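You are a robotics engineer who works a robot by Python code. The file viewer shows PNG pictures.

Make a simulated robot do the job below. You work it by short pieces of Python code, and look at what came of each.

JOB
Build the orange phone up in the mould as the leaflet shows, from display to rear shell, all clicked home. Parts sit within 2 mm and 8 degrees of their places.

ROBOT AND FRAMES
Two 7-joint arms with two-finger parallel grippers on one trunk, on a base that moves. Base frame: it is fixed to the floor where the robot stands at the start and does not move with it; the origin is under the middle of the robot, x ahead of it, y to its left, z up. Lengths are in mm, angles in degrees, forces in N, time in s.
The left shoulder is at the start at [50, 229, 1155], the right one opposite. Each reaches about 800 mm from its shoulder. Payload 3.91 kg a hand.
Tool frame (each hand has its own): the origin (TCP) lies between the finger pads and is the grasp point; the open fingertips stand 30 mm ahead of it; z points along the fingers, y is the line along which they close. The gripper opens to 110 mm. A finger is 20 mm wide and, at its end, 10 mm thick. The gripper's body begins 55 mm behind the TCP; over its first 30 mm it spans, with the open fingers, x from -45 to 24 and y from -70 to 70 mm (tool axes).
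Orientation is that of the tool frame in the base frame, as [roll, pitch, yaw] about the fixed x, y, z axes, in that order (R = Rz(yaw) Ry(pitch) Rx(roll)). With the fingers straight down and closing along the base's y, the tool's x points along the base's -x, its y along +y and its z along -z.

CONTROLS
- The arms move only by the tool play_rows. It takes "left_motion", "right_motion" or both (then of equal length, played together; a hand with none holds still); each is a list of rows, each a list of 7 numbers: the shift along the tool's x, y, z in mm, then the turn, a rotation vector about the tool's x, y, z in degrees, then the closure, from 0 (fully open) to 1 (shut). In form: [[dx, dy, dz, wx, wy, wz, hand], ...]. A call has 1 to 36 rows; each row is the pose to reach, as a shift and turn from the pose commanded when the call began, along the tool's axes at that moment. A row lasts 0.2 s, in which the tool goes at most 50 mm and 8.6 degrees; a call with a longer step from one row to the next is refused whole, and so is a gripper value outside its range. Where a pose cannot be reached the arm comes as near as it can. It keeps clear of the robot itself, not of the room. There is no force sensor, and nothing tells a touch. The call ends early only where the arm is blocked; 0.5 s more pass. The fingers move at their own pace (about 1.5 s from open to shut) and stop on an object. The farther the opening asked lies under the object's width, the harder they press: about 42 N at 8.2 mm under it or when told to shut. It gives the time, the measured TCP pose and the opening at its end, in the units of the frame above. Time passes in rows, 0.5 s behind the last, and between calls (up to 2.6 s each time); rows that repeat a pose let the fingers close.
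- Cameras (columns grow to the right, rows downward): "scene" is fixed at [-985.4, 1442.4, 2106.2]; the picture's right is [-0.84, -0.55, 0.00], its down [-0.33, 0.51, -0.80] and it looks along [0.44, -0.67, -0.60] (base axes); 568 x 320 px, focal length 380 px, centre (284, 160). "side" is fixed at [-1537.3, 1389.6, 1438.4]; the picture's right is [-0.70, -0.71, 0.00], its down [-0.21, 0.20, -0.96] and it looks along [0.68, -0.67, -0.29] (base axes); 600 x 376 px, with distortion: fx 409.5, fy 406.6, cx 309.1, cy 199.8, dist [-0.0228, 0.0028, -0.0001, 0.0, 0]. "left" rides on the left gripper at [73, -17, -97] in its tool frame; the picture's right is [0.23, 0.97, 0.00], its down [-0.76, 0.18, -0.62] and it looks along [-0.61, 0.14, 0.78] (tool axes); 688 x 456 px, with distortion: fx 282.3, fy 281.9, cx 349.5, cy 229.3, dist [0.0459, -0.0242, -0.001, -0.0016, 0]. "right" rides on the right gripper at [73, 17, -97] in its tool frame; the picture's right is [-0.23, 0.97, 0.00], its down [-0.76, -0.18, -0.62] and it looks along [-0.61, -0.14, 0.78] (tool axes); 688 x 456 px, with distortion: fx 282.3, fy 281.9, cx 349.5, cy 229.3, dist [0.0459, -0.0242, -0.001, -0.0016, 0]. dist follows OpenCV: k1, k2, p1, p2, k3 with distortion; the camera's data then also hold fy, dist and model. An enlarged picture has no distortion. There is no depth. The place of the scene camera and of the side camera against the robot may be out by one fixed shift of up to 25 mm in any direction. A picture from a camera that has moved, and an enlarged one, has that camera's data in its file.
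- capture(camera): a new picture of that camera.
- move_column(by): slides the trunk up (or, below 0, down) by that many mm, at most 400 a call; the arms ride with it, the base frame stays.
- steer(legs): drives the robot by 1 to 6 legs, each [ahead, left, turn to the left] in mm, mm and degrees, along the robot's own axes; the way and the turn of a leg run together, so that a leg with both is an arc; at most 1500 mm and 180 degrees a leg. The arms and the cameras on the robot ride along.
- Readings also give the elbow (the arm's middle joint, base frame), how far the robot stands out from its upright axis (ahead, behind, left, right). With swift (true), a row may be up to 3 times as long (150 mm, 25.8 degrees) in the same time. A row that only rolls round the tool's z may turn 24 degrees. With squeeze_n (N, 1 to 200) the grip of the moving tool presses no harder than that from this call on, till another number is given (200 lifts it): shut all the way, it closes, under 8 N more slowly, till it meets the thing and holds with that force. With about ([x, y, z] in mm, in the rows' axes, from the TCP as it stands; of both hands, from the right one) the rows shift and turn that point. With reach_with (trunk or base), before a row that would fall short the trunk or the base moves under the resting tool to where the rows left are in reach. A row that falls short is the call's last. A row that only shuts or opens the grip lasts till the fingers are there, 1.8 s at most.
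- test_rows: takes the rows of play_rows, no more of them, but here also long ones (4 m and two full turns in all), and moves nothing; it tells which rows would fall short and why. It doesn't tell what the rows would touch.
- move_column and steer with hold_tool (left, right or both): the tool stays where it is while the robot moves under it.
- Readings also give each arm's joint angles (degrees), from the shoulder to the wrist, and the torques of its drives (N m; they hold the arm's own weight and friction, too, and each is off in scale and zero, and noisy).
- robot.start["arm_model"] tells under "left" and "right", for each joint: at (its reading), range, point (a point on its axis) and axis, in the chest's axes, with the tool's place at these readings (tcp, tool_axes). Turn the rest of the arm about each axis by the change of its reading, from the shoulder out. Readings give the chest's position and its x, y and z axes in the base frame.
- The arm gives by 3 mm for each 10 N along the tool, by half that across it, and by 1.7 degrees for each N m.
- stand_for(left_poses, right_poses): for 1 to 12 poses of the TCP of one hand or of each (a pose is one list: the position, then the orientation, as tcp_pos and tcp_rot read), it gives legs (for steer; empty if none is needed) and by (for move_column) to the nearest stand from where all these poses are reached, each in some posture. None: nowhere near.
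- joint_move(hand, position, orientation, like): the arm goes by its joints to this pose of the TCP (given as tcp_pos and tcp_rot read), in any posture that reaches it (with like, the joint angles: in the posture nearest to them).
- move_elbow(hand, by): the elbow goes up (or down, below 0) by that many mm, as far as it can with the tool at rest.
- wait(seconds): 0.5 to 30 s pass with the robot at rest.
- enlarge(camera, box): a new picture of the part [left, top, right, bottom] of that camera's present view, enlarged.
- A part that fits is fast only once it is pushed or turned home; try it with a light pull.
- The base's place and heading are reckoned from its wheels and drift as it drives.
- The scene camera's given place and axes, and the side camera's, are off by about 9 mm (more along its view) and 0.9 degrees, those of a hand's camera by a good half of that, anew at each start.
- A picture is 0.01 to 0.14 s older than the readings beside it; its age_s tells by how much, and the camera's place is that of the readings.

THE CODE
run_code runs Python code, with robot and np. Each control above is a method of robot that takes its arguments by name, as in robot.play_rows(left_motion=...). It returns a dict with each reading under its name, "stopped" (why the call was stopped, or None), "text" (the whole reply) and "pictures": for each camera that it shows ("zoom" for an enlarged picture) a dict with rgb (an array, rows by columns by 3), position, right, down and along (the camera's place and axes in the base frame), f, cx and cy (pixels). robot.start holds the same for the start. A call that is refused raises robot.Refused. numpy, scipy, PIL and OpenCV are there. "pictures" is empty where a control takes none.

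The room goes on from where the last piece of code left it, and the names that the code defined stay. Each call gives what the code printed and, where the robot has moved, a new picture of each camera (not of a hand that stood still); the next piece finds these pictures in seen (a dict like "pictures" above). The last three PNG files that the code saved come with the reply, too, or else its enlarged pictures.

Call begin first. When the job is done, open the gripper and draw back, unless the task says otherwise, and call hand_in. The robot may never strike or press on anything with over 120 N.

Request:
begin()

```text
The code runs in /workdir/runs/start0.
time: 0.0
left_tcp_pos: [385.9, 449.2, 1097.0]
left_tcp_rot: [-180.0, 0.0, -180.0]
left_grip_width: 110.1
left_joint angles: [-11.2, 112.2, 17.7, 99.9, 112.4, -91.5, 15.8]
left_joint torques: [7.36, 10.35, 6.03, -1.59, 0.03, -0.07, -0.09]
left_elbow: [94.5, 511.2, 1272.8]
right_tcp_pos: [415.4, 29.2, 1187.1]
right_tcp_rot: [-180.0, 0.0, 180.0]
right_grip_width: 109.9
right_joint angles: [107.4, 4.6, -70.5, 77.8, -76.2, 113.4, -101.0]
right_joint torques: [14.66, 1.25, 6.1, -1.68, -0.08, 0.07, 0.03]
right_elbow: [343.2, -234.5, 1256.1]
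trunk travel left (down, up): [-375.0, 128.0]
robot x, y, heading: [-1.5, 0.2, -0.0]
stands out: [460.0, 295.0, 580.0, 301.0]
chest position: [-0.1, 1.4, 1154.3]
chest axes: [[1.0, 0.0, 0.0], [0.0, 1.0, 0.0], [0.0, 0.0, 1.0]]
at 0 s; pictures: scene, right, left, side
```

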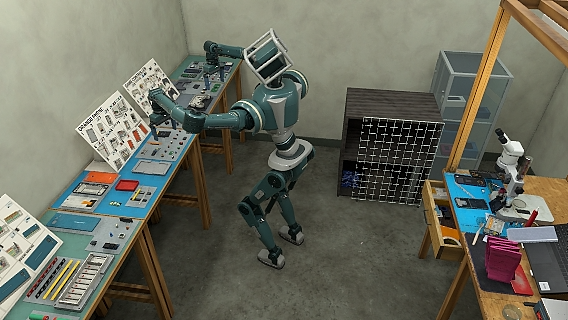

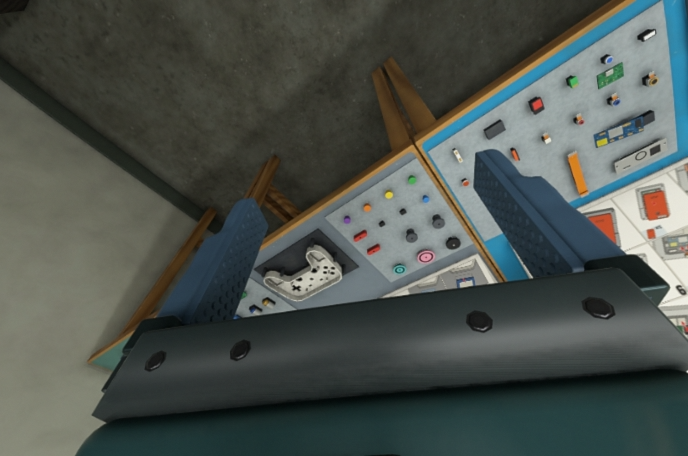

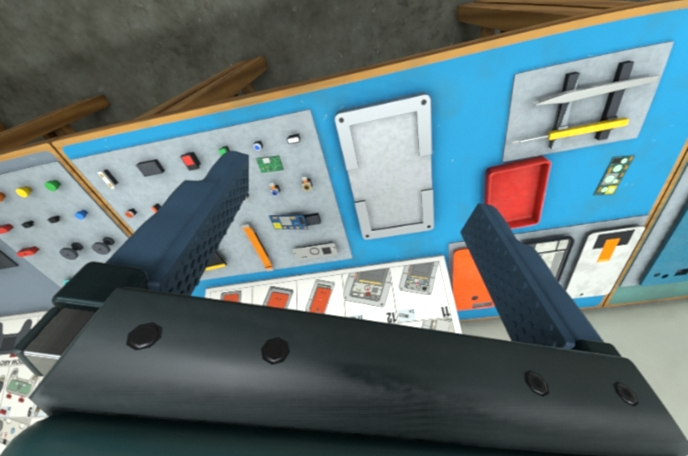

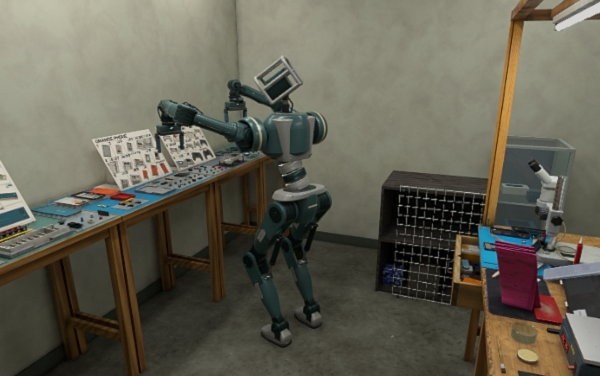

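```python
import time, os
print(robot.start.keys())
print(robot.start['arm_model'])
for k,v in robot.start['pictures'].items():
    print(k, {a:(b if a!='rgb' else b.shape) for a,b in v.items()})
r=robot.enlarge(camera='scene', box=[60,80,190,200])
print(r['text'])
print({a:(b if a!='rgb' else b.shape) for a,b in r['pictures']['zoom'].items()})
r=robot.enlarge(camera='side', box=[80,120,180,200])
r=robot.enlarge(camera='left', box=[200,80,460,300])
```

```text
dict_keys(['stopped', 'text', 'time', 'left_tcp_pos', 'left_tcp_rot', 'left_grip_width', 'left_joint angles', 'left_joint torques', 'left_elbow', 'right_tcp_pos', 'right_tcp_rot', 'right_grip_width', 'right_joint angles', 'right_joint torques', 'right_elbow', 'trunk travel left (down, up)', 'robot x, y, heading', 'stands out', 'chest position', 'chest axes', 'pictures', 'arm_model'])
{'left': {'at': [-11.22, 112.19, 17.72, 99.92, 112.38, -91.48, 15.83], 'range': [[-66.0, 170.0], [-23.0, 147.0], [-147.0, 147.0], [2.0, 144.0], [-164.0, 164.0], [-115.0, 115.0], [-172.0, 172.0]], 'point': [[50.0, 164.6, 0.0], [50.0, 229.0, 0.0], [56.8, 315.1, 34.5], [92.6, 513.7, 116.7], [189.7, 505.4, 126.8], [385.9, 449.7, 132.1], [385.9, 449.7, 77.1]], 'axis': [[0.0, -1.0, 0.0], [0.9809, 0.0, -0.1946], [-0.0735, -0.9259, -0.3705], [0.1269, 0.3598, -0.9243], [-0.9617, 0.2728, -0.0259], [-0.2729, -0.9621, 0.0], [-0.0001, 0.0, 1.0]], 'slides': [False, False, False, False, False, False, False], 'tcp': [386.0, 449.7, -57.9], 'tool_axes': [[-1.0, 0.0001, -0.0001], [0.0001, 1.0, 0.0], [0.0001, 0.0, -1.0]]}, 'right': {'at': [107.4, 4.59, -70.51, 77.75, -76.23, 113.36, -100.98], 'range': [[-66.0, 170.0], [-23.0, 147.0], [-147.0, 147.0], [2.0, 144.0], [-164.0, 164.0], [-115.0, 115.0], [-172.0, 172.0]], 'point': [[50.0, -164.6, 0.0], [50.0, -229.0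, 0.0], [138.5, -236.4, 27.7], [344.3, -235.0, 99.2], [379.8, -154.0, 141.6], [415.4, 29.8, 222.5], [415.4, 29.8, 167.5]], 'axis': [[0.0, -1.0, 0.0], [0.299, 0.0, -0.9543], [0.9512, -0.08, 0.298], [-0.3073, -0.3325, 0.8916], [0.1747, 0.9013, 0.3964], [-0.9817, 0.1904, -0.0003], [0.0003, -0.0002, -1.0]], 'slides': [False, False, False, False, False, False, False], 'tcp': [415.5, 29.8, 32.5], 'tool_axes': [[-1.0, 0.0, -0.0003], [0.0, 1.0, -0.0002], [0.0003, -0.0002, -1.0]]}}
scene {'position': array([-985.4, 1442.4, 2106.2]), 'right': array([-0.8372, -0.5469,  0.    ]), 'down': array([-0.3301,  0.5053, -0.7973]), 'along': array([ 0.436 , -0.6675, -0.6036]), 'f': 379.6, 'cx': 284.0, 'cy': 160.0, 'age_s': 0.126, 'rgb': (320, 568, 3)}
right {'position': array([ 342.4,   45. , 1286.1]), 'right': array([0.2294, 0.9734, 0.001 ]), 'down': array([ 0.7611, -0.18  ,  0.6231]), 'along': array([ 0.6067, -0.1422, -0.7821]), 'f': 282.3, 'cx': 349.5, 'cy': 229.3, 'fy': 281.9, 'dist': array([ 0.0459, -0.0242, -0.001 , -0.0016,  0.    ]), 'model': 'radial', 'age_s': 0.049, 'rgb': (456, 688, 3)}
left {'position': array([ 312.4,  432.3, 1193.8]), 'right': array([-2.268e-01,  9.740e-01,  6.000e-04]), 'down': array([0.7622, 0.1771, 0.6227]), 'along': array([ 0.6064,  0.1417, -0.7824]), 'f': 282.3, 'cx': 349.5, 'cy': 229.3, 'fy': 281.9, 'dist': array([ 0.0459, -0.0242, -0.001 , -0.0016,  0.    ]), 'model': 'radial', 'age_s': 0.03, 'rgb': (456, 688, 3)}
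side {'position': array([-1537.3,  1389.6,  1438.4]), 'right': array([-0.7039, -0.7103,  0.    ]), 'down': array([-0.2065,  0.2047, -0.9568]), 'along': array([ 0.6796, -0.6735, -0.2908]), 'f': 409.5, 'cx': 309.1, 'cy': 199.8, 'fy': 406.6, 'dist': array([-0.0228,  0.0028, -0.0001,  0.    ,  0.    ]), 'model': 'radial', 'age_s': 0.079, 'rgb': (376, 600, 3)}
2.67 times; it has an f, cx and cy of its own
{'position': array([-985.4, 1442.4, 2106.2]), 'right': array([-0.8372, -0.5469,  0.    ]), 'down': array([-0.3301,  0.5053, -0.7973]), 'along': array([ 0.436 , -0.6675, -0.6036]), 'f': 1012.2, 'cx': 708.0, 'cy': 213.3, 'age_s': 0.126, 'rgb': (320, 568, 3)}
at 0 s; pictures: 002_zoom.png, 003_zoom.png, 004_zoom.png
```

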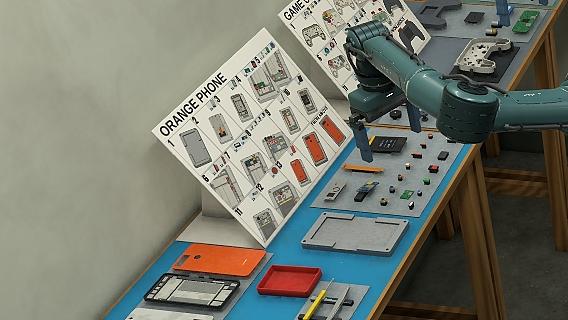

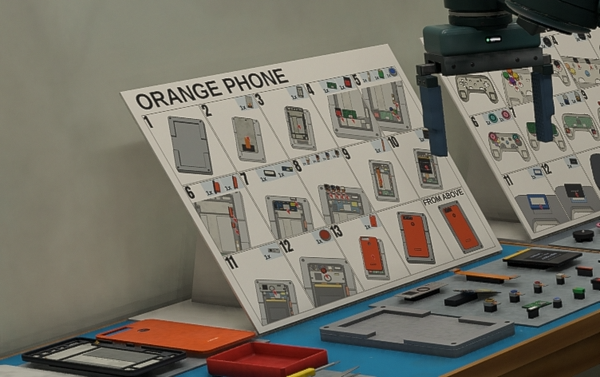

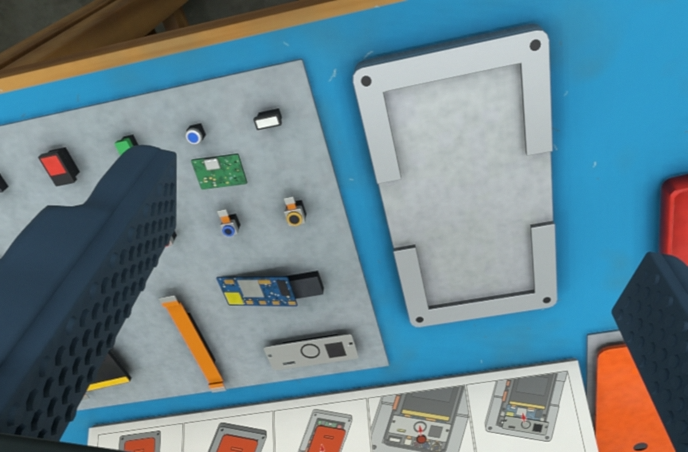

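```python
import cv2, math
from scipy.spatial.transform import Rotation as Rot
from PIL import Image
np.set_printoptions(precision=2, suppress=True, linewidth=160)
def rpy2R(r): return Rot.from_euler('xyz', r, degrees=True).as_matrix()
def R2rpy(R): return Rot.from_matrix(R).as_euler('xyz', degrees=True)
def camK(c):
    return np.array([[c['f'],0,c['cx']],[0,c.get('fy',c['f']),c['cy']],[0,0,1.]])
def camR(c):
    M=np.array([c['right'],c['down'],c['along']],float)
    u,s,vt=np.linalg.svd(M); return u@vt
def ray(c,uv):
    d=c.get('dist',None)
    p=cv2.undistortPoints(np.array(uv,float).reshape(-1,1,2),camK(c),None if d is None else np.array(d,float)).reshape(-1,2)
    v=np.c_[p,np.ones(len(p))]@camR(c)
    v/=np.linalg.norm(v,axis=1)[:,None]
    return v if np.ndim(uv)>1 else v[0]
def onz(c,uv,z):
    v=ray(c,uv); o=np.array(c['position'],float)
    t=(z-o[2])/v[...,2]
    return o+v*np.asarray(t)[...,None]
def proj(c,P):
    P=np.array(P,float); Q=(P.reshape(-1,3)-c['position'])@camR(c).T
    d=c.get('dist',None)
    uv,_=cv2.projectPoints(Q,np.zeros(3),np.zeros(3),camK(c),None if d is None else np.array(d,float))
    uv=uv.reshape(-1,2)
    return uv if P.ndim>1 else uv[0]
def tri(obs):
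    A=np.zeros((3,3));b=np.zeros(3)
    for c,uv in obs:
        v=ray(c,uv);M=np.eye(3)-np.outer(v,v);A+=M;b+=M@c['position']
    P=np.linalg.solve(A,b)
    res=[np.linalg.norm(np.cross(P-c['position'],ray(c,uv))) for c,uv in obs]
    return P,np.array(res)
def save(img,name):
    Image.fromarray(np.ascontiguousarray(img)).save(name)
S0=robot.start['pictures']
zs=robot.enlarge(camera='scene', box=[60,80,190,200])['pictures']['zoom']
zd=robot.enlarge(camera='side', box=[80,120,180,200])['pictures']['zoom']
zl=robot.enlarge(camera='left', box=[200,80,460,300])['pictures']['zoom']
print(tri([(zs,(302,243)),(zl,(547,300))]))
print(tri([(zs,(389,252)),(zl,(536,44))]))
print(tri([(zs,(405,223)),(zl,(365,80))]))
for a,b in [((151,130),(121,92)),((265,28),(388,44)),((265,249),(258,333)),((352,136),(502,250))]:
    print(tri([(zs,a),(zd,b)]))
save(np.zeros((8,8,3),np.uint8),'x.png')
```

```text
(array([518.08, 592.86, 878.37]), array([7.41, 7.41]))
(array([365.59, 520.28, 871.54]), array([11.93, 11.93]))
(array([405.  , 439.27, 871.65]), array([10.09, 10.09]))
(array([ 670.65,  720.48, 1140.39]), array([9.39, 9.39]))
(array([ 819.87,  361.45, 1147.26]), array([7.82, 7.82]))
(array([540.42, 660.24, 886.34]), array([9.12, 9.12]))
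(array([708.35, 295.86, 889.28]), array([4.5, 4.5]))
at 0 s; pictures: x.png
```

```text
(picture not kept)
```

```python
ST={'last':robot.start}
CMD={h:{'p':np.array(robot.start[h+'_tcp_pos'],float),'R':rpy2R(robot.start[h+'_tcp_rot']),'g':0.0} for h in ('left','right')}
def meas(h,r=None):
    r=r or ST['last']; return np.array(r[h+'_tcp_pos'],float), rpy2R(r[h+'_tcp_rot'])
def sync(h):
    CMD[h]['p'],CMD[h]['R']=meas(h)
def mkrows(h,way,step=40,astep=7.5):
    p0,R0=CMD[h]['p'],CMD[h]['R']; rows=[]; p,R=p0,R0
    for (p1,R1,g) in way:
        p1=np.array(p1,float)
        rv=Rot.from_matrix(R.T@R1).as_rotvec()
        n=int(max(1,math.ceil(np.linalg.norm(p1-p)/step-1e-6),math.ceil(np.degrees(np.linalg.norm(rv))/astep-1e-6)))
        for i in range(1,n+1):
            pi=p+(p1-p)*i/n; Ri=R@Rot.from_rotvec(rv*i/n).as_matrix()
            rows.append((pi,Ri,g))
        p,R=p1,R1
    return rows
def rel(h,rows):
    p0,R0=CMD[h]['p'],CMD[h]['R']
    return [[float(x) for x in list(R0.T@(p-p0))+list(Rot.from_matrix(R0.T@R).as_rotvec(degrees=True))+[g]] for p,R,g in rows]
def report(h,r=None):
    r=r or ST['last']; p,R=meas(h,r)
    print(h,'t',r['time'],'pos',p,'err',p-CMD[h]['p'],'rerr',Rot.from_matrix(R@CMD[h]['R'].T).as_rotvec(degrees=True),'w',r[h+'_grip_width'],'stop',r['stopped'])
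def play(h,rows,quiet=False,**kw):
    for i in range(0,len(rows),36):
        ch=rows[i:i+36]
        r=robot.play_rows(**{h+'_motion':rel(h,ch)},**kw)
        ST['last']=r
        CMD[h]['p'],CMD[h]['R'],CMD[h]['g']=ch[-1]
        if r['stopped']:
            print('STOPPED',r['text']); report(h); sync(h); return r
    if not quiet: report(h)
    return r
def move(h,p=None,R=None,g=None,step=40,astep=7.5,hold=0,quiet=False,**kw):
    p=CMD[h]['p'] if p is None else np.array(p,float); R=CMD[h]['R'] if R is None else R; g=CMD[h]['g'] if g is None else g
    rows=mkrows(h,[(p,R,g)],step,astep); rows+= [rows[-1]]*hold
    return play(h,rows,quiet,**kw)
def test(h,p,R):
    rows=mkrows(h,[(p,R,CMD[h]['g'])],45,8)
    if len(rows)>36: rows=rows[::2]+[rows[-1]]
    return robot.test_rows(**{h+'_motion':rel(h,rows)})['text']
Rdown=rpy2R([180,0,180])
def Rz(a): return Rot.from_euler('z',a,degrees=True).as_matrix()
def Ry(a): return Rot.from_euler('y',a,degrees=True).as_matrix()
def Rx(a): return Rot.from_euler('x',a,degrees=True).as_matrix()
def Rt(yaw,tilt=0): return Rz(yaw)@Ry(-tilt)@Rdown
CAMOFF={'left':np.array([73,-17,-97.]),'right':np.array([73,17,-97.])}
R=Rt(15,42); cam=np.array([430,400,1150.]); p=cam-R@CAMOFF['left']; print(p,R[:,2])
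print(test('left',p,R))
```

```text
[ 540.7   447.26 1126.76] [ 0.65  0.17 -0.74]
every row is in reach
at 0 s; pictures: scene, side
```

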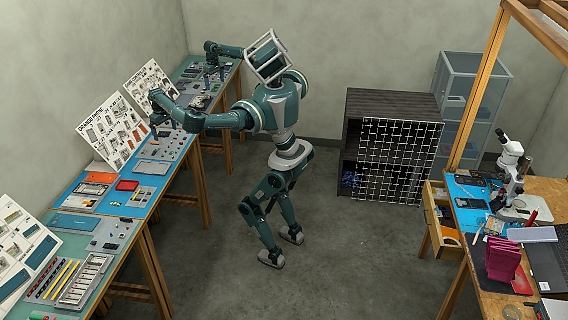

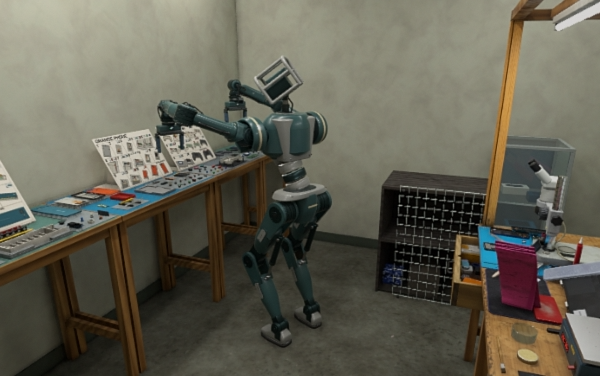

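```python
move('left',p,R)
```

```text
left t 1.7 pos [ 540.2  447.8 1127.1] err [-0.5   0.54  0.34] rerr [ 0.01 -0.31 -0.17] w 110.1 stop None
at 2 s; pictures: scene, left, side
```

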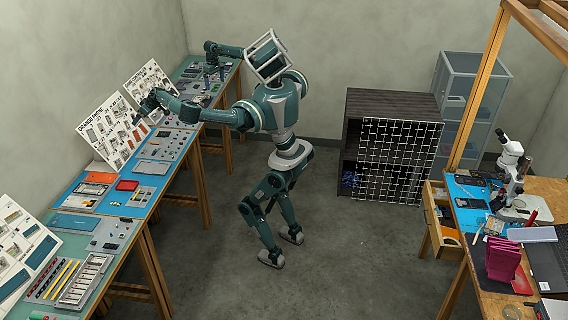

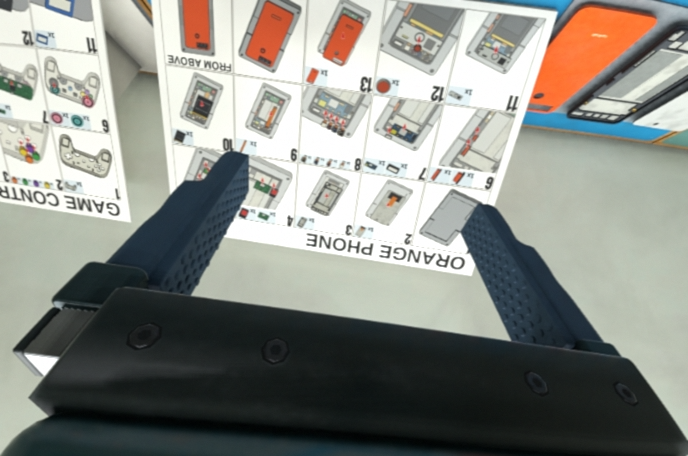

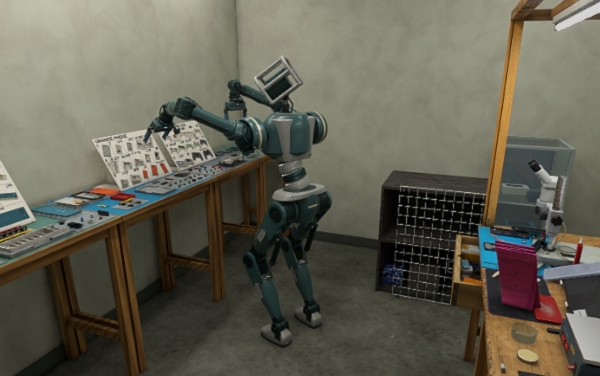

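```python
c=seen['left']
TL,_=tri([(zs,(151,130)),(zd,(121,92)),(c,(471,277))]);print(TL,_)
BR=np.array([708,296,889.]); BL=np.array([540,660,886.]); TR=np.array([820,361,1147.])
def cap(cam): return robot.capture(camera=cam)['pictures'][cam]
def zoom(cam,box):
    box=[float(b) for b in box]
    return robot.enlarge(camera=cam,box=box)['pictures']['zoom']
def rect(c,O,ex,ey,w,h,s):
    # O top-left corner, ex right, ey down (unit vectors), size in mm, s px/mm
    xs,ys=np.meshgrid((np.arange(int(w*s))+.5)/s,(np.arange(int(h*s))+.5)/s)
    P=np.array(O)+xs[...,None]*ex+ys[...,None]*ey
    Q=(P-c['position'])@camR(c).T
    x=Q[...,0]/Q[...,2];y=Q[...,1]/Q[...,2]
    if c.get('dist') is not None:
        k1,k2,p1,p2,k3=c['dist'];r2=x*x+y*y;f=1+k1*r2+k2*r2*r2+k3*r2**3
        x,y=x*f+2*p1*x*y+p2*(r2+2*x*x),y*f+p1*(r2+2*y*y)+2*p2*x*y
    u=c['f']*x+c['cx']-PXO;v=c.get('fy',c['f'])*y+c['cy']-PXO
    return cv2.remap(c['rgb'],u.astype('f4'),v.astype('f4'),cv2.INTER_CUBIC)
PXO=0.0
z=zoom('left',[150,0,560,280]); save(z['rgb'][::-1,::-1],'a.png')
z=zoom('left',[370,0,560,110]); save(z['rgb'][::-1,::-1],'b.png')
z=zoom('left',[370,90,530,200]); save(z['rgb'][::-1,::-1],'c.png')
```

```text
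[ 708.79  705.97 1125.47] [11.34 13.71  4.71]
at 2 s; pictures: a.png, b.png, c.png
```

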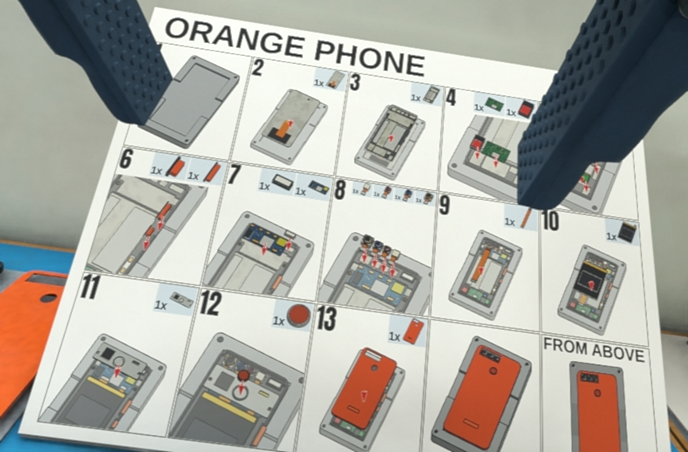

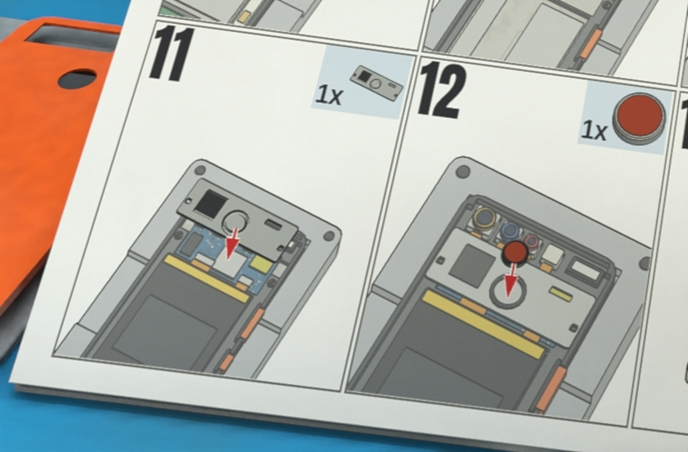

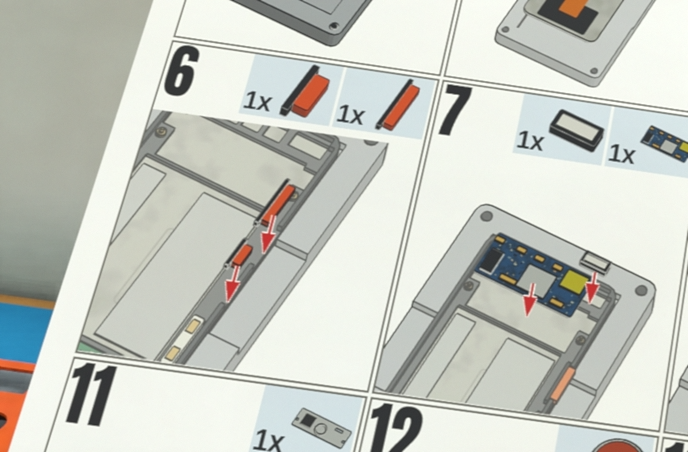

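```python
R=Rt(12,52); cam=np.array([455,410,1175.]); p=cam-R@CAMOFF['left']; print(p)
print(test('left',p,R))
move('left',p,R)
```

```text
[ 570.19  451.86 1172.81]
every row is in reach
left t 2.6 pos [ 570.9  452.6 1171.9] err [ 0.71  0.74 -0.91] rerr [ 0.18  0.34 -0.29] w 110.1 stop None
at 3 s; pictures: scene, left, side
```

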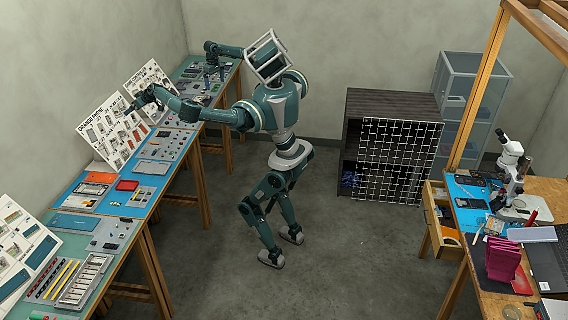

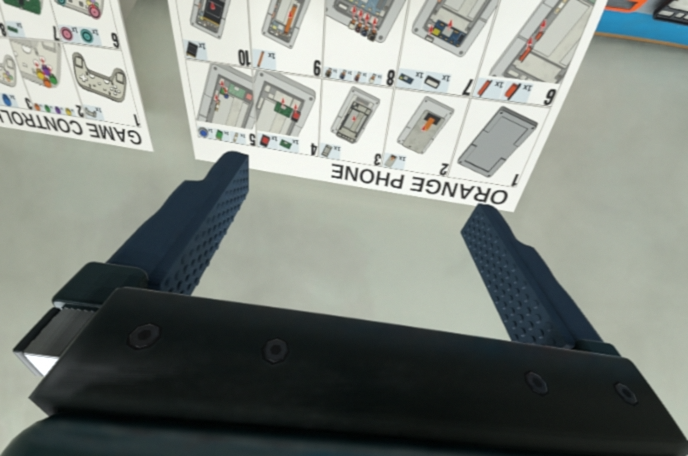

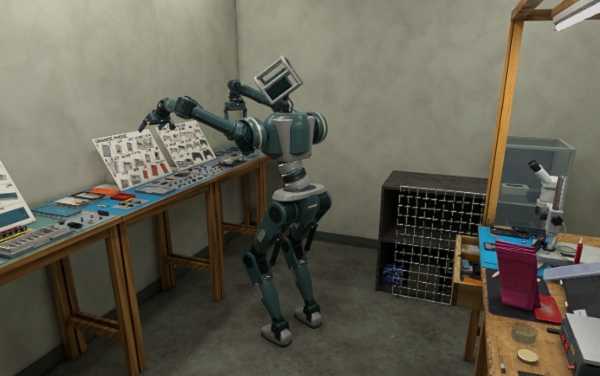

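```python
c2=seen['left']
def up(img,k=1.5): return cv2.resize(img,None,fx=k,fy=k,interpolation=cv2.INTER_CUBIC)
z=zoom('left',[375,85,545,190]); save(up(z['rgb'][::-1,::-1]),'a.png')
z=zoom('left',[250,65,385,165]); save(up(z['rgb'][::-1,::-1]),'b.png')
z=zoom('left',[185,58,325,152]); save(up(z['rgb'][::-1,::-1]),'c.png')
```

```text
at 3 s; pictures: a.png, b.png, c.png
```

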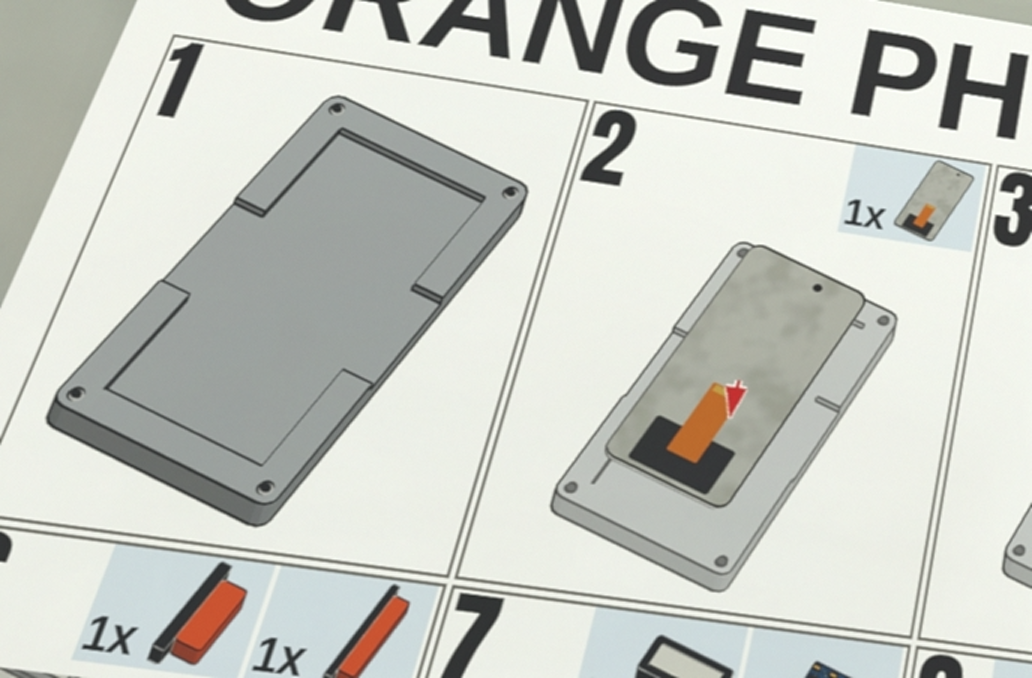

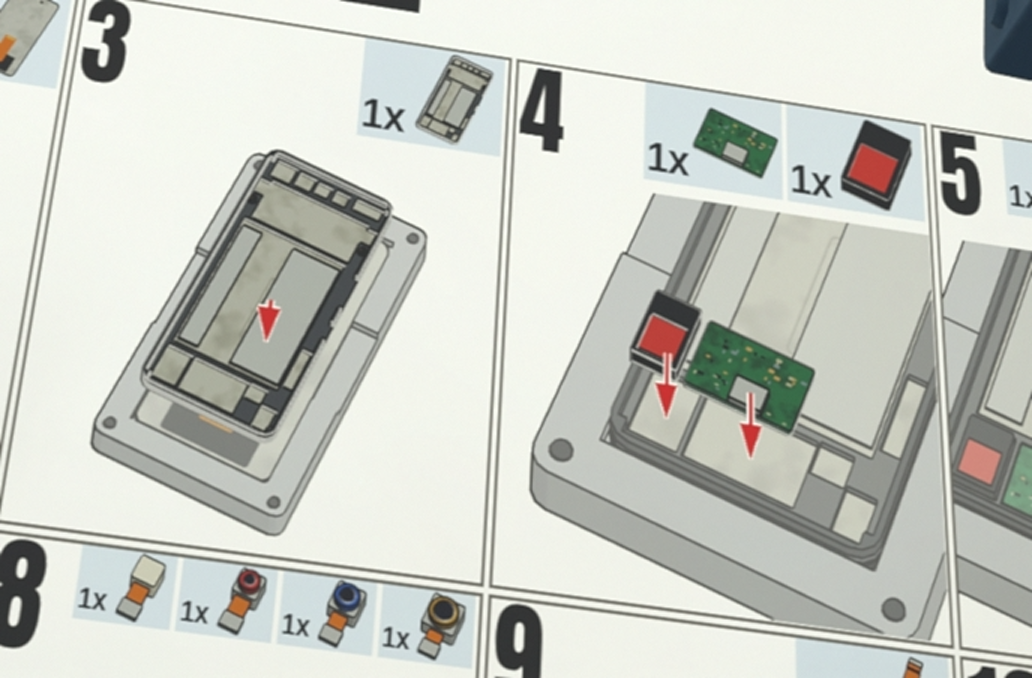

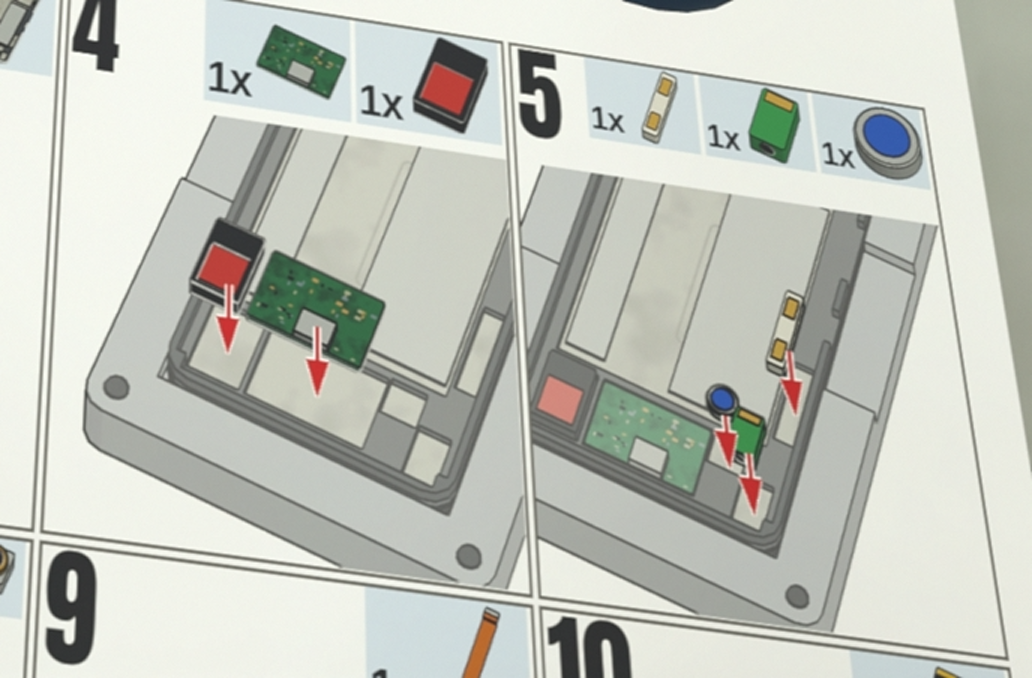

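```python
R=Rt(12,48); cam=np.array([465,415,1110.]); p=cam-R@CAMOFF['left']; print(p)
print(test('left',p,R))
move('left',p,R)
```

```text
[ 579.75  456.77 1099.34]
every row is in reach
left t 3.5 pos [ 578.4  459.  1099.8] err [-1.35  2.23  0.46] rerr [ 0.13  0.03 -0.05] w 110.1 stop None
at 3 s; pictures: scene, left, side
```

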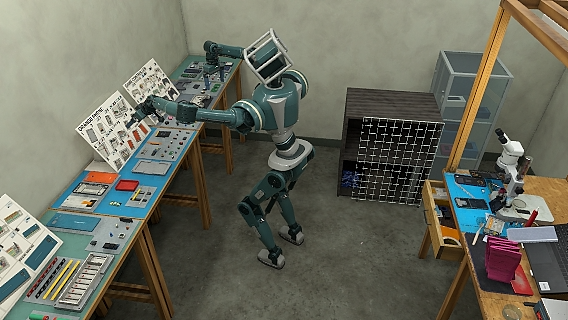

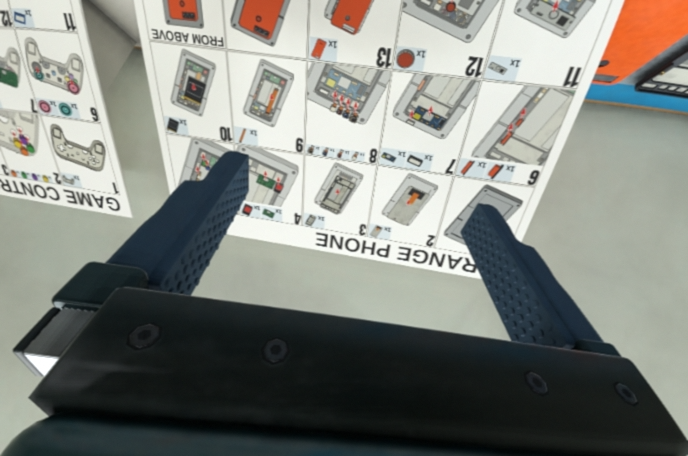

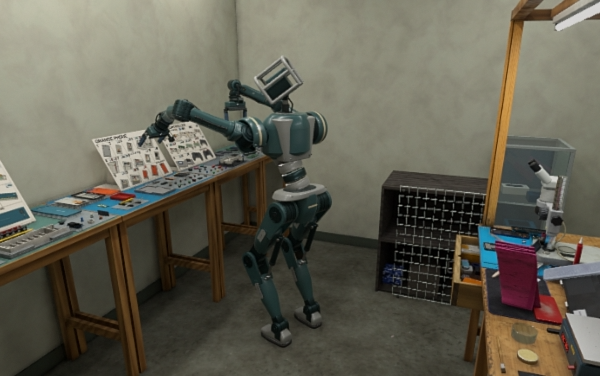

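```python
z=zoom('left',[440,80,580,188]); save(up(z['rgb'][::-1,::-1]),'a.png')
z=zoom('left',[370,70,500,178]); save(up(z['rgb'][::-1,::-1]),'b.png')
z=zoom('left',[290,58,410,166]); save(up(z['rgb'][::-1,::-1]),'c.png')
```

```text
at 3 s; pictures: a.png, b.png, c.png
```

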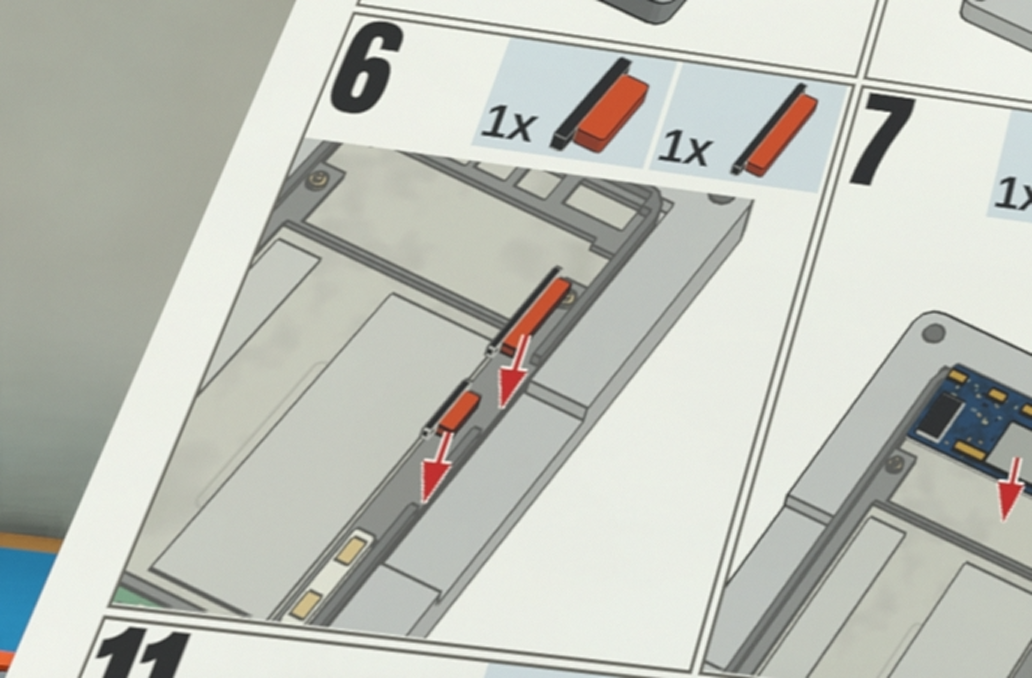

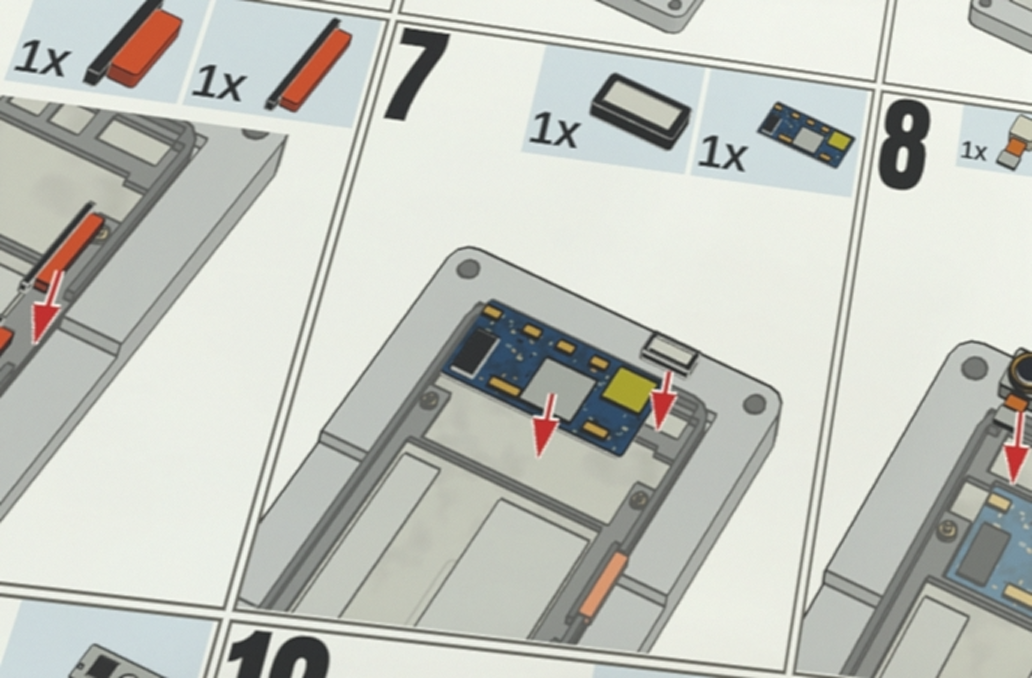

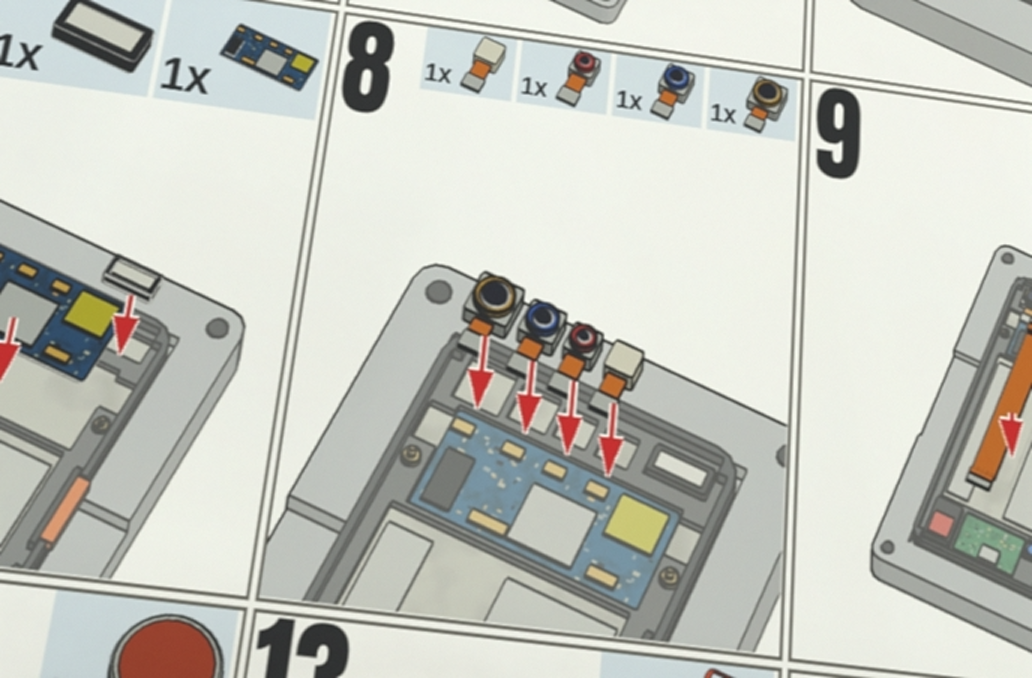

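```python
z=zoom('left',[215,50,325,152]); save(up(z['rgb'][::-1,::-1]),'a.png')
z=zoom('left',[140,42,250,142]); save(up(z['rgb'][::-1,::-1]),'b.png')
z=zoom('left',[140,0,410,75]); save(up(z['rgb'][::-1,::-1]),'c.png')
```

```text
at 3 s; pictures: a.png, b.png, c.png
```

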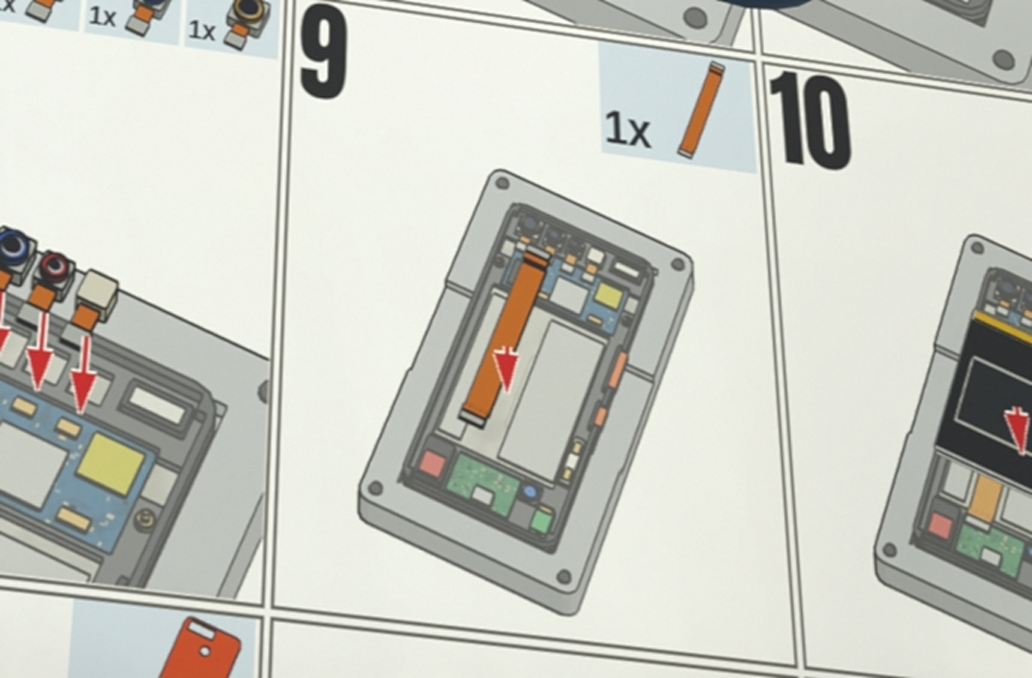

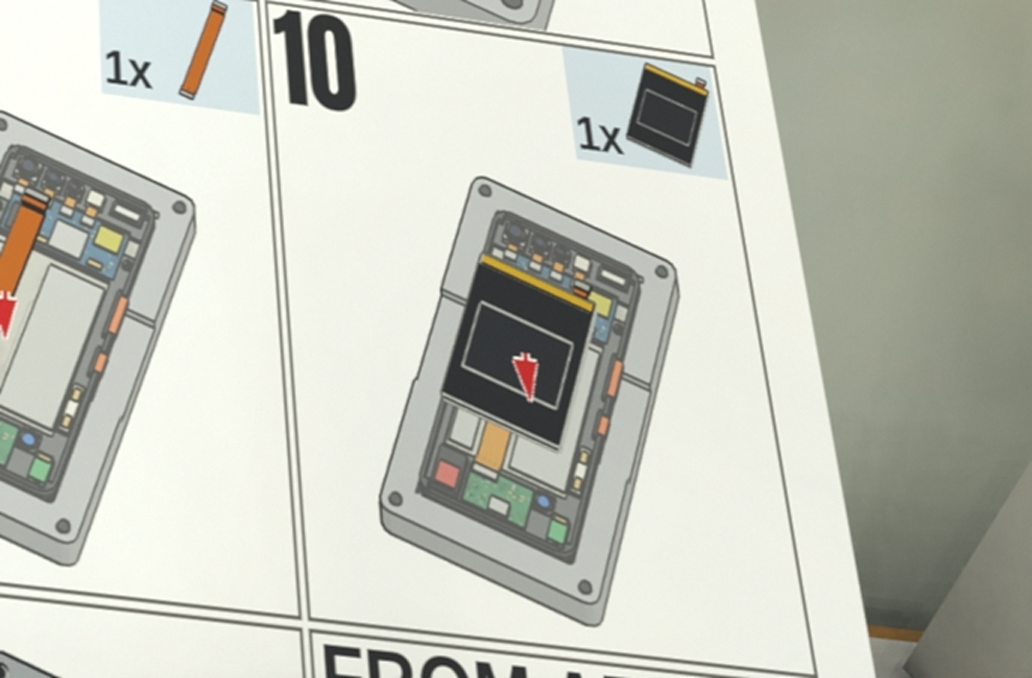

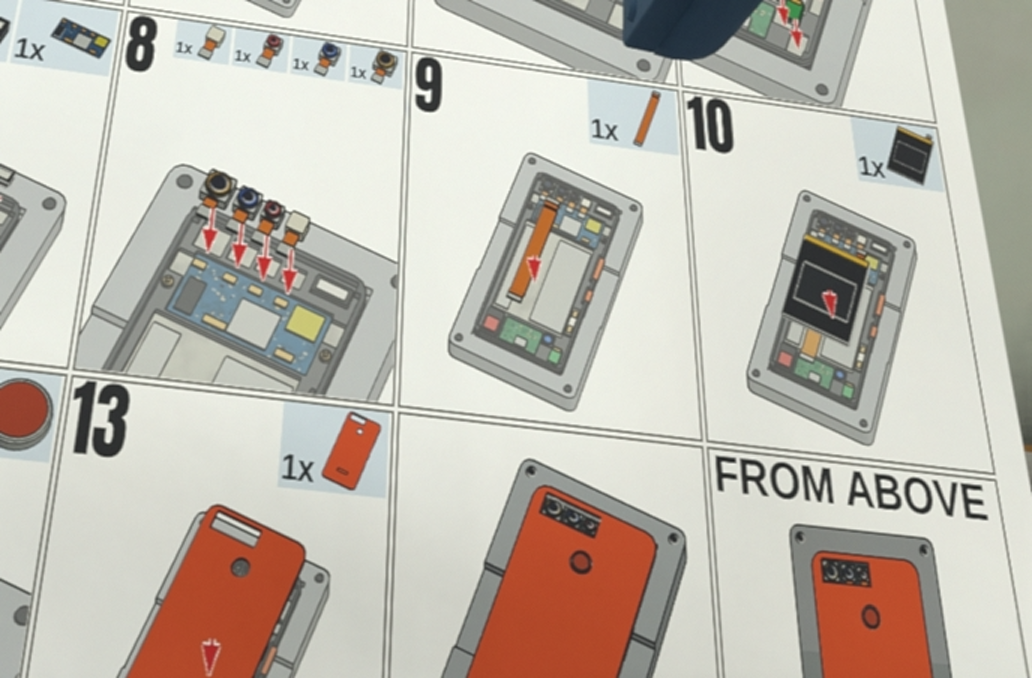

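```python
R=Rt(12,36); cam=np.array([465,415,1090.]); p=cam-R@CAMOFF['left']; print(p)
move('left',p,R)
z=zoom('left',[100,10,400,160]); save(up(z['rgb'][::-1,::-1]),'a.png')
z=zoom('left',[380,20,620,180]); save(up(z['rgb'][::-1,::-1]),'b.png')
```

```text
[ 575.    455.76 1054.43]
left t 4.3 pos [ 575.   456.8 1054.3] err [-0.    1.04 -0.13] rerr [-0.08 -0.02 -0.26] w 110.1 stop None
at 4 s; pictures: scene, left, side, a.png, b.png
```

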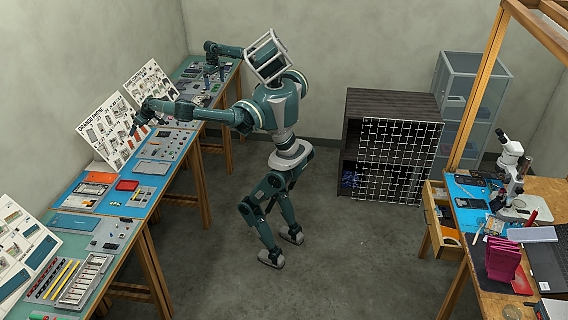

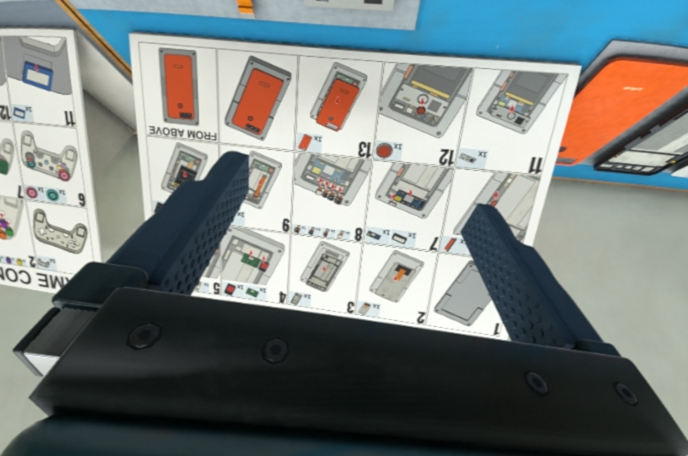

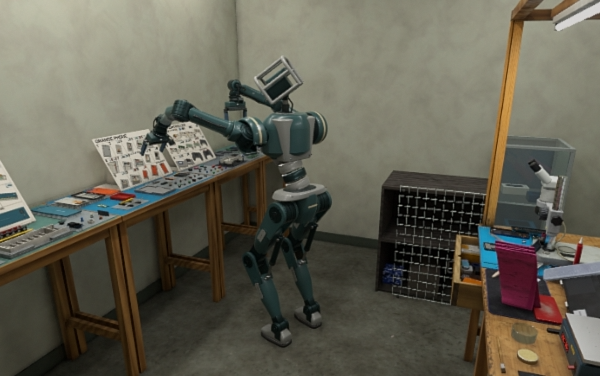

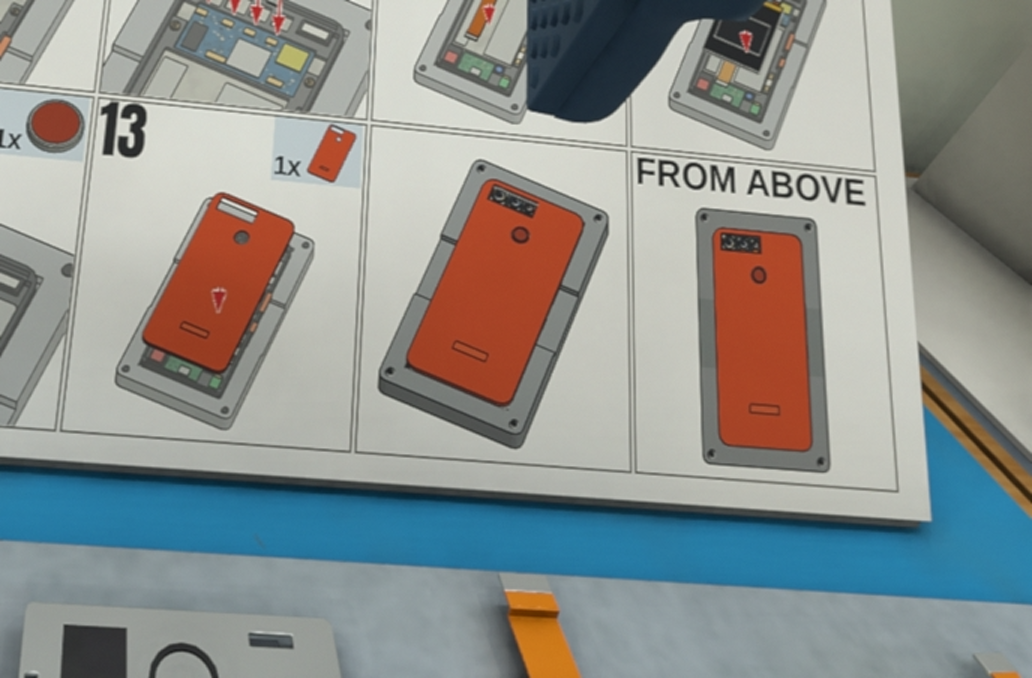

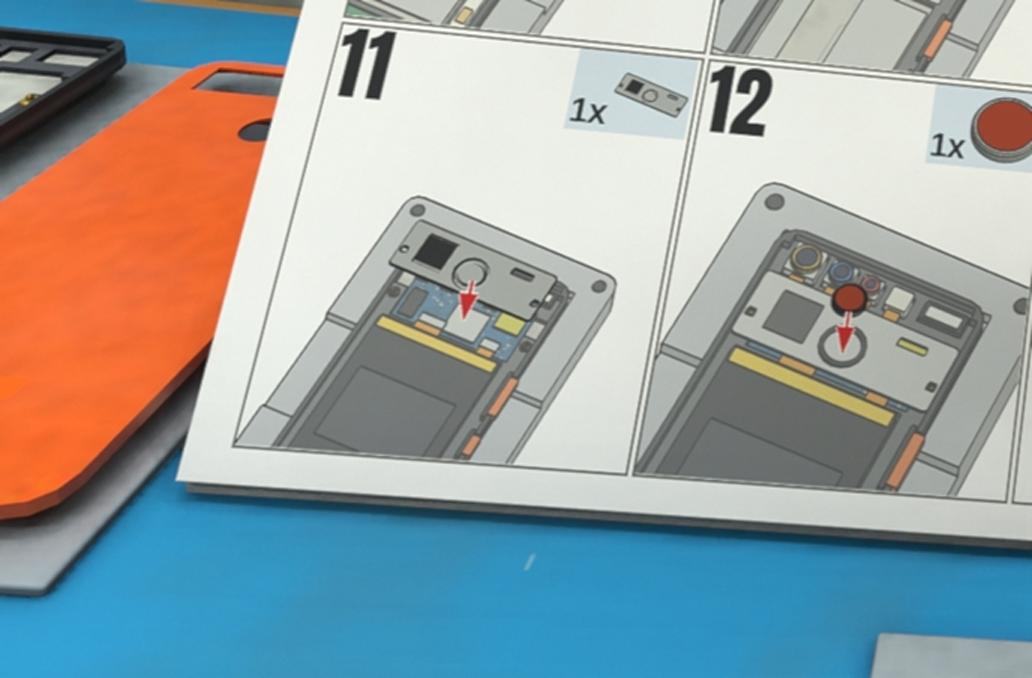

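```python
R=Rt(15,10); cam=np.array([300,640,1150.]); p=cam-R@CAMOFF['left']; print(p)
print(test('left',p,R))
move('left',[480,480,1110],Rt(12,20))
move('left',p,R)
cA=seen['left'] if False else cap('left')
print(ST['last']['text'])
```

```text
[ 381.31  679.39 1067.15]
every row is in reach
left t 5.3 pos [ 479.6  479.  1109.8] err [-0.4 -1.  -0.2] rerr [ 0.1  -0.49 -0.3 ] w 110.1 stop None
left t 7.1 pos [ 380.3  680.8 1067.3] err [-1.01  1.41  0.15] rerr [ 0.27 -0.24 -0.36] w 110.1 stop None
time: 7.1
left_tcp_pos: [380.3, 680.8, 1067.3]
left_tcp_rot: [179.8, 10.3, -165.4]
left_grip_width: 110.1
left_joint angles: [-12.7, 101.9, 14.3, 62.7, 101.3, -86.3, -9.2]
left_joint torques: [7.03, 15.03, 5.45, -0.23, -0.05, 0.2, -0.05]
left_elbow: [83.1, 530.8, 1219.7]
right_tcp_pos: [415.5, 29.0, 1187.0]
right_tcp_rot: [-180.0, 0.0, 180.0]
right_grip_width: 109.9
right_joint angles: [107.4, 4.6, -70.5, 77.8, -76.2, 113.4, -101.0]
right_joint torques: [14.87, 0.87, 6.17, -1.83, -0.07, 0.05, 0.03]
right_elbow: [343.2, -234.5, 1256.1]
left joints allow a turn about the tool's z of: [160.0, -180.0]
trunk travel left (down, up): [-375.0, 128.0]
robot x, y, heading: [-1.5, 0.2, -0.0]
stands out: [461.0, 295.0, 750.0, 301.0]
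chest position: [0.0, 1.2, 1154.3]
chest axes: [[1.0, 0.0, -0.0001], [0.0, 1.0, 0.0002], [0.0001, -0.0002, 1.0]]
at 7 s; pictures: scene, left, side
```

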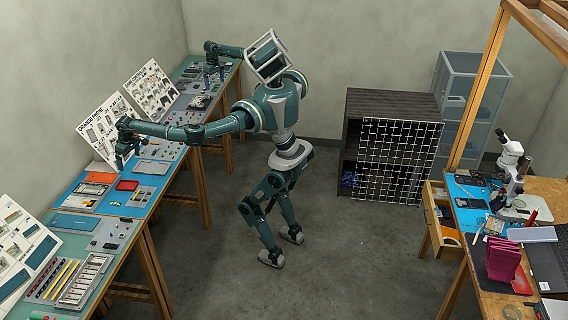

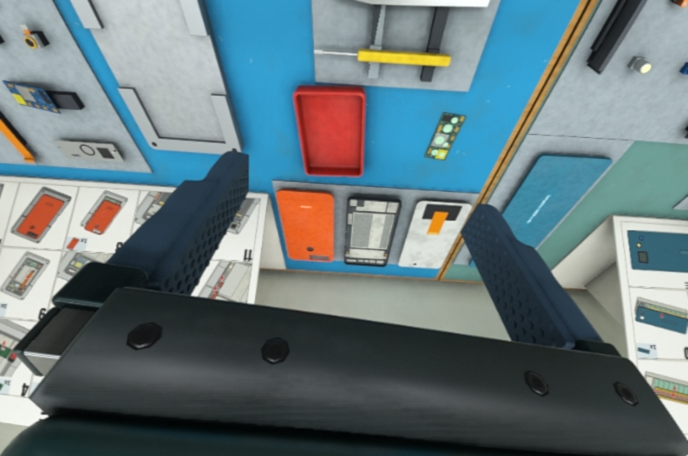

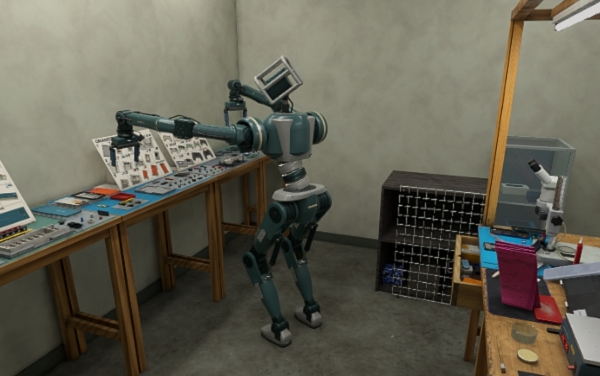

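```python
zA=zoom('left',[90,60,260,170]); save(zA['rgb'],'a.png')
zB=zoom('left',[265,170,485,285]); save(up(zB['rgb'][::-1,::-1]),'b.png')
c0=S0['left']
for a,b in [((435,227),(241,152)),((363,240),(149,147)),((452,244),(272,181))]:
    print(tri([(c0,a),(cA,b)]))
e=onz(c0,[(60,147),(688,8)],865); print(e); d=e[1]-e[0]; print(np.degrees(np.arctan2(d[1],d[0]))-90)
```

```text
(array([525.11, 607.  , 875.5 ]), array([1.92, 1.92]))
(array([573.45, 513.97, 872.86]), array([2.41, 2.41]))
(array([554.98, 649.58, 868.31]), array([1.84, 1.84]))
[[523.65 130.4  865.  ]
 [241.55 738.53 865.  ]]
24.885813730102626
at 7 s; pictures: a.png, b.png
```

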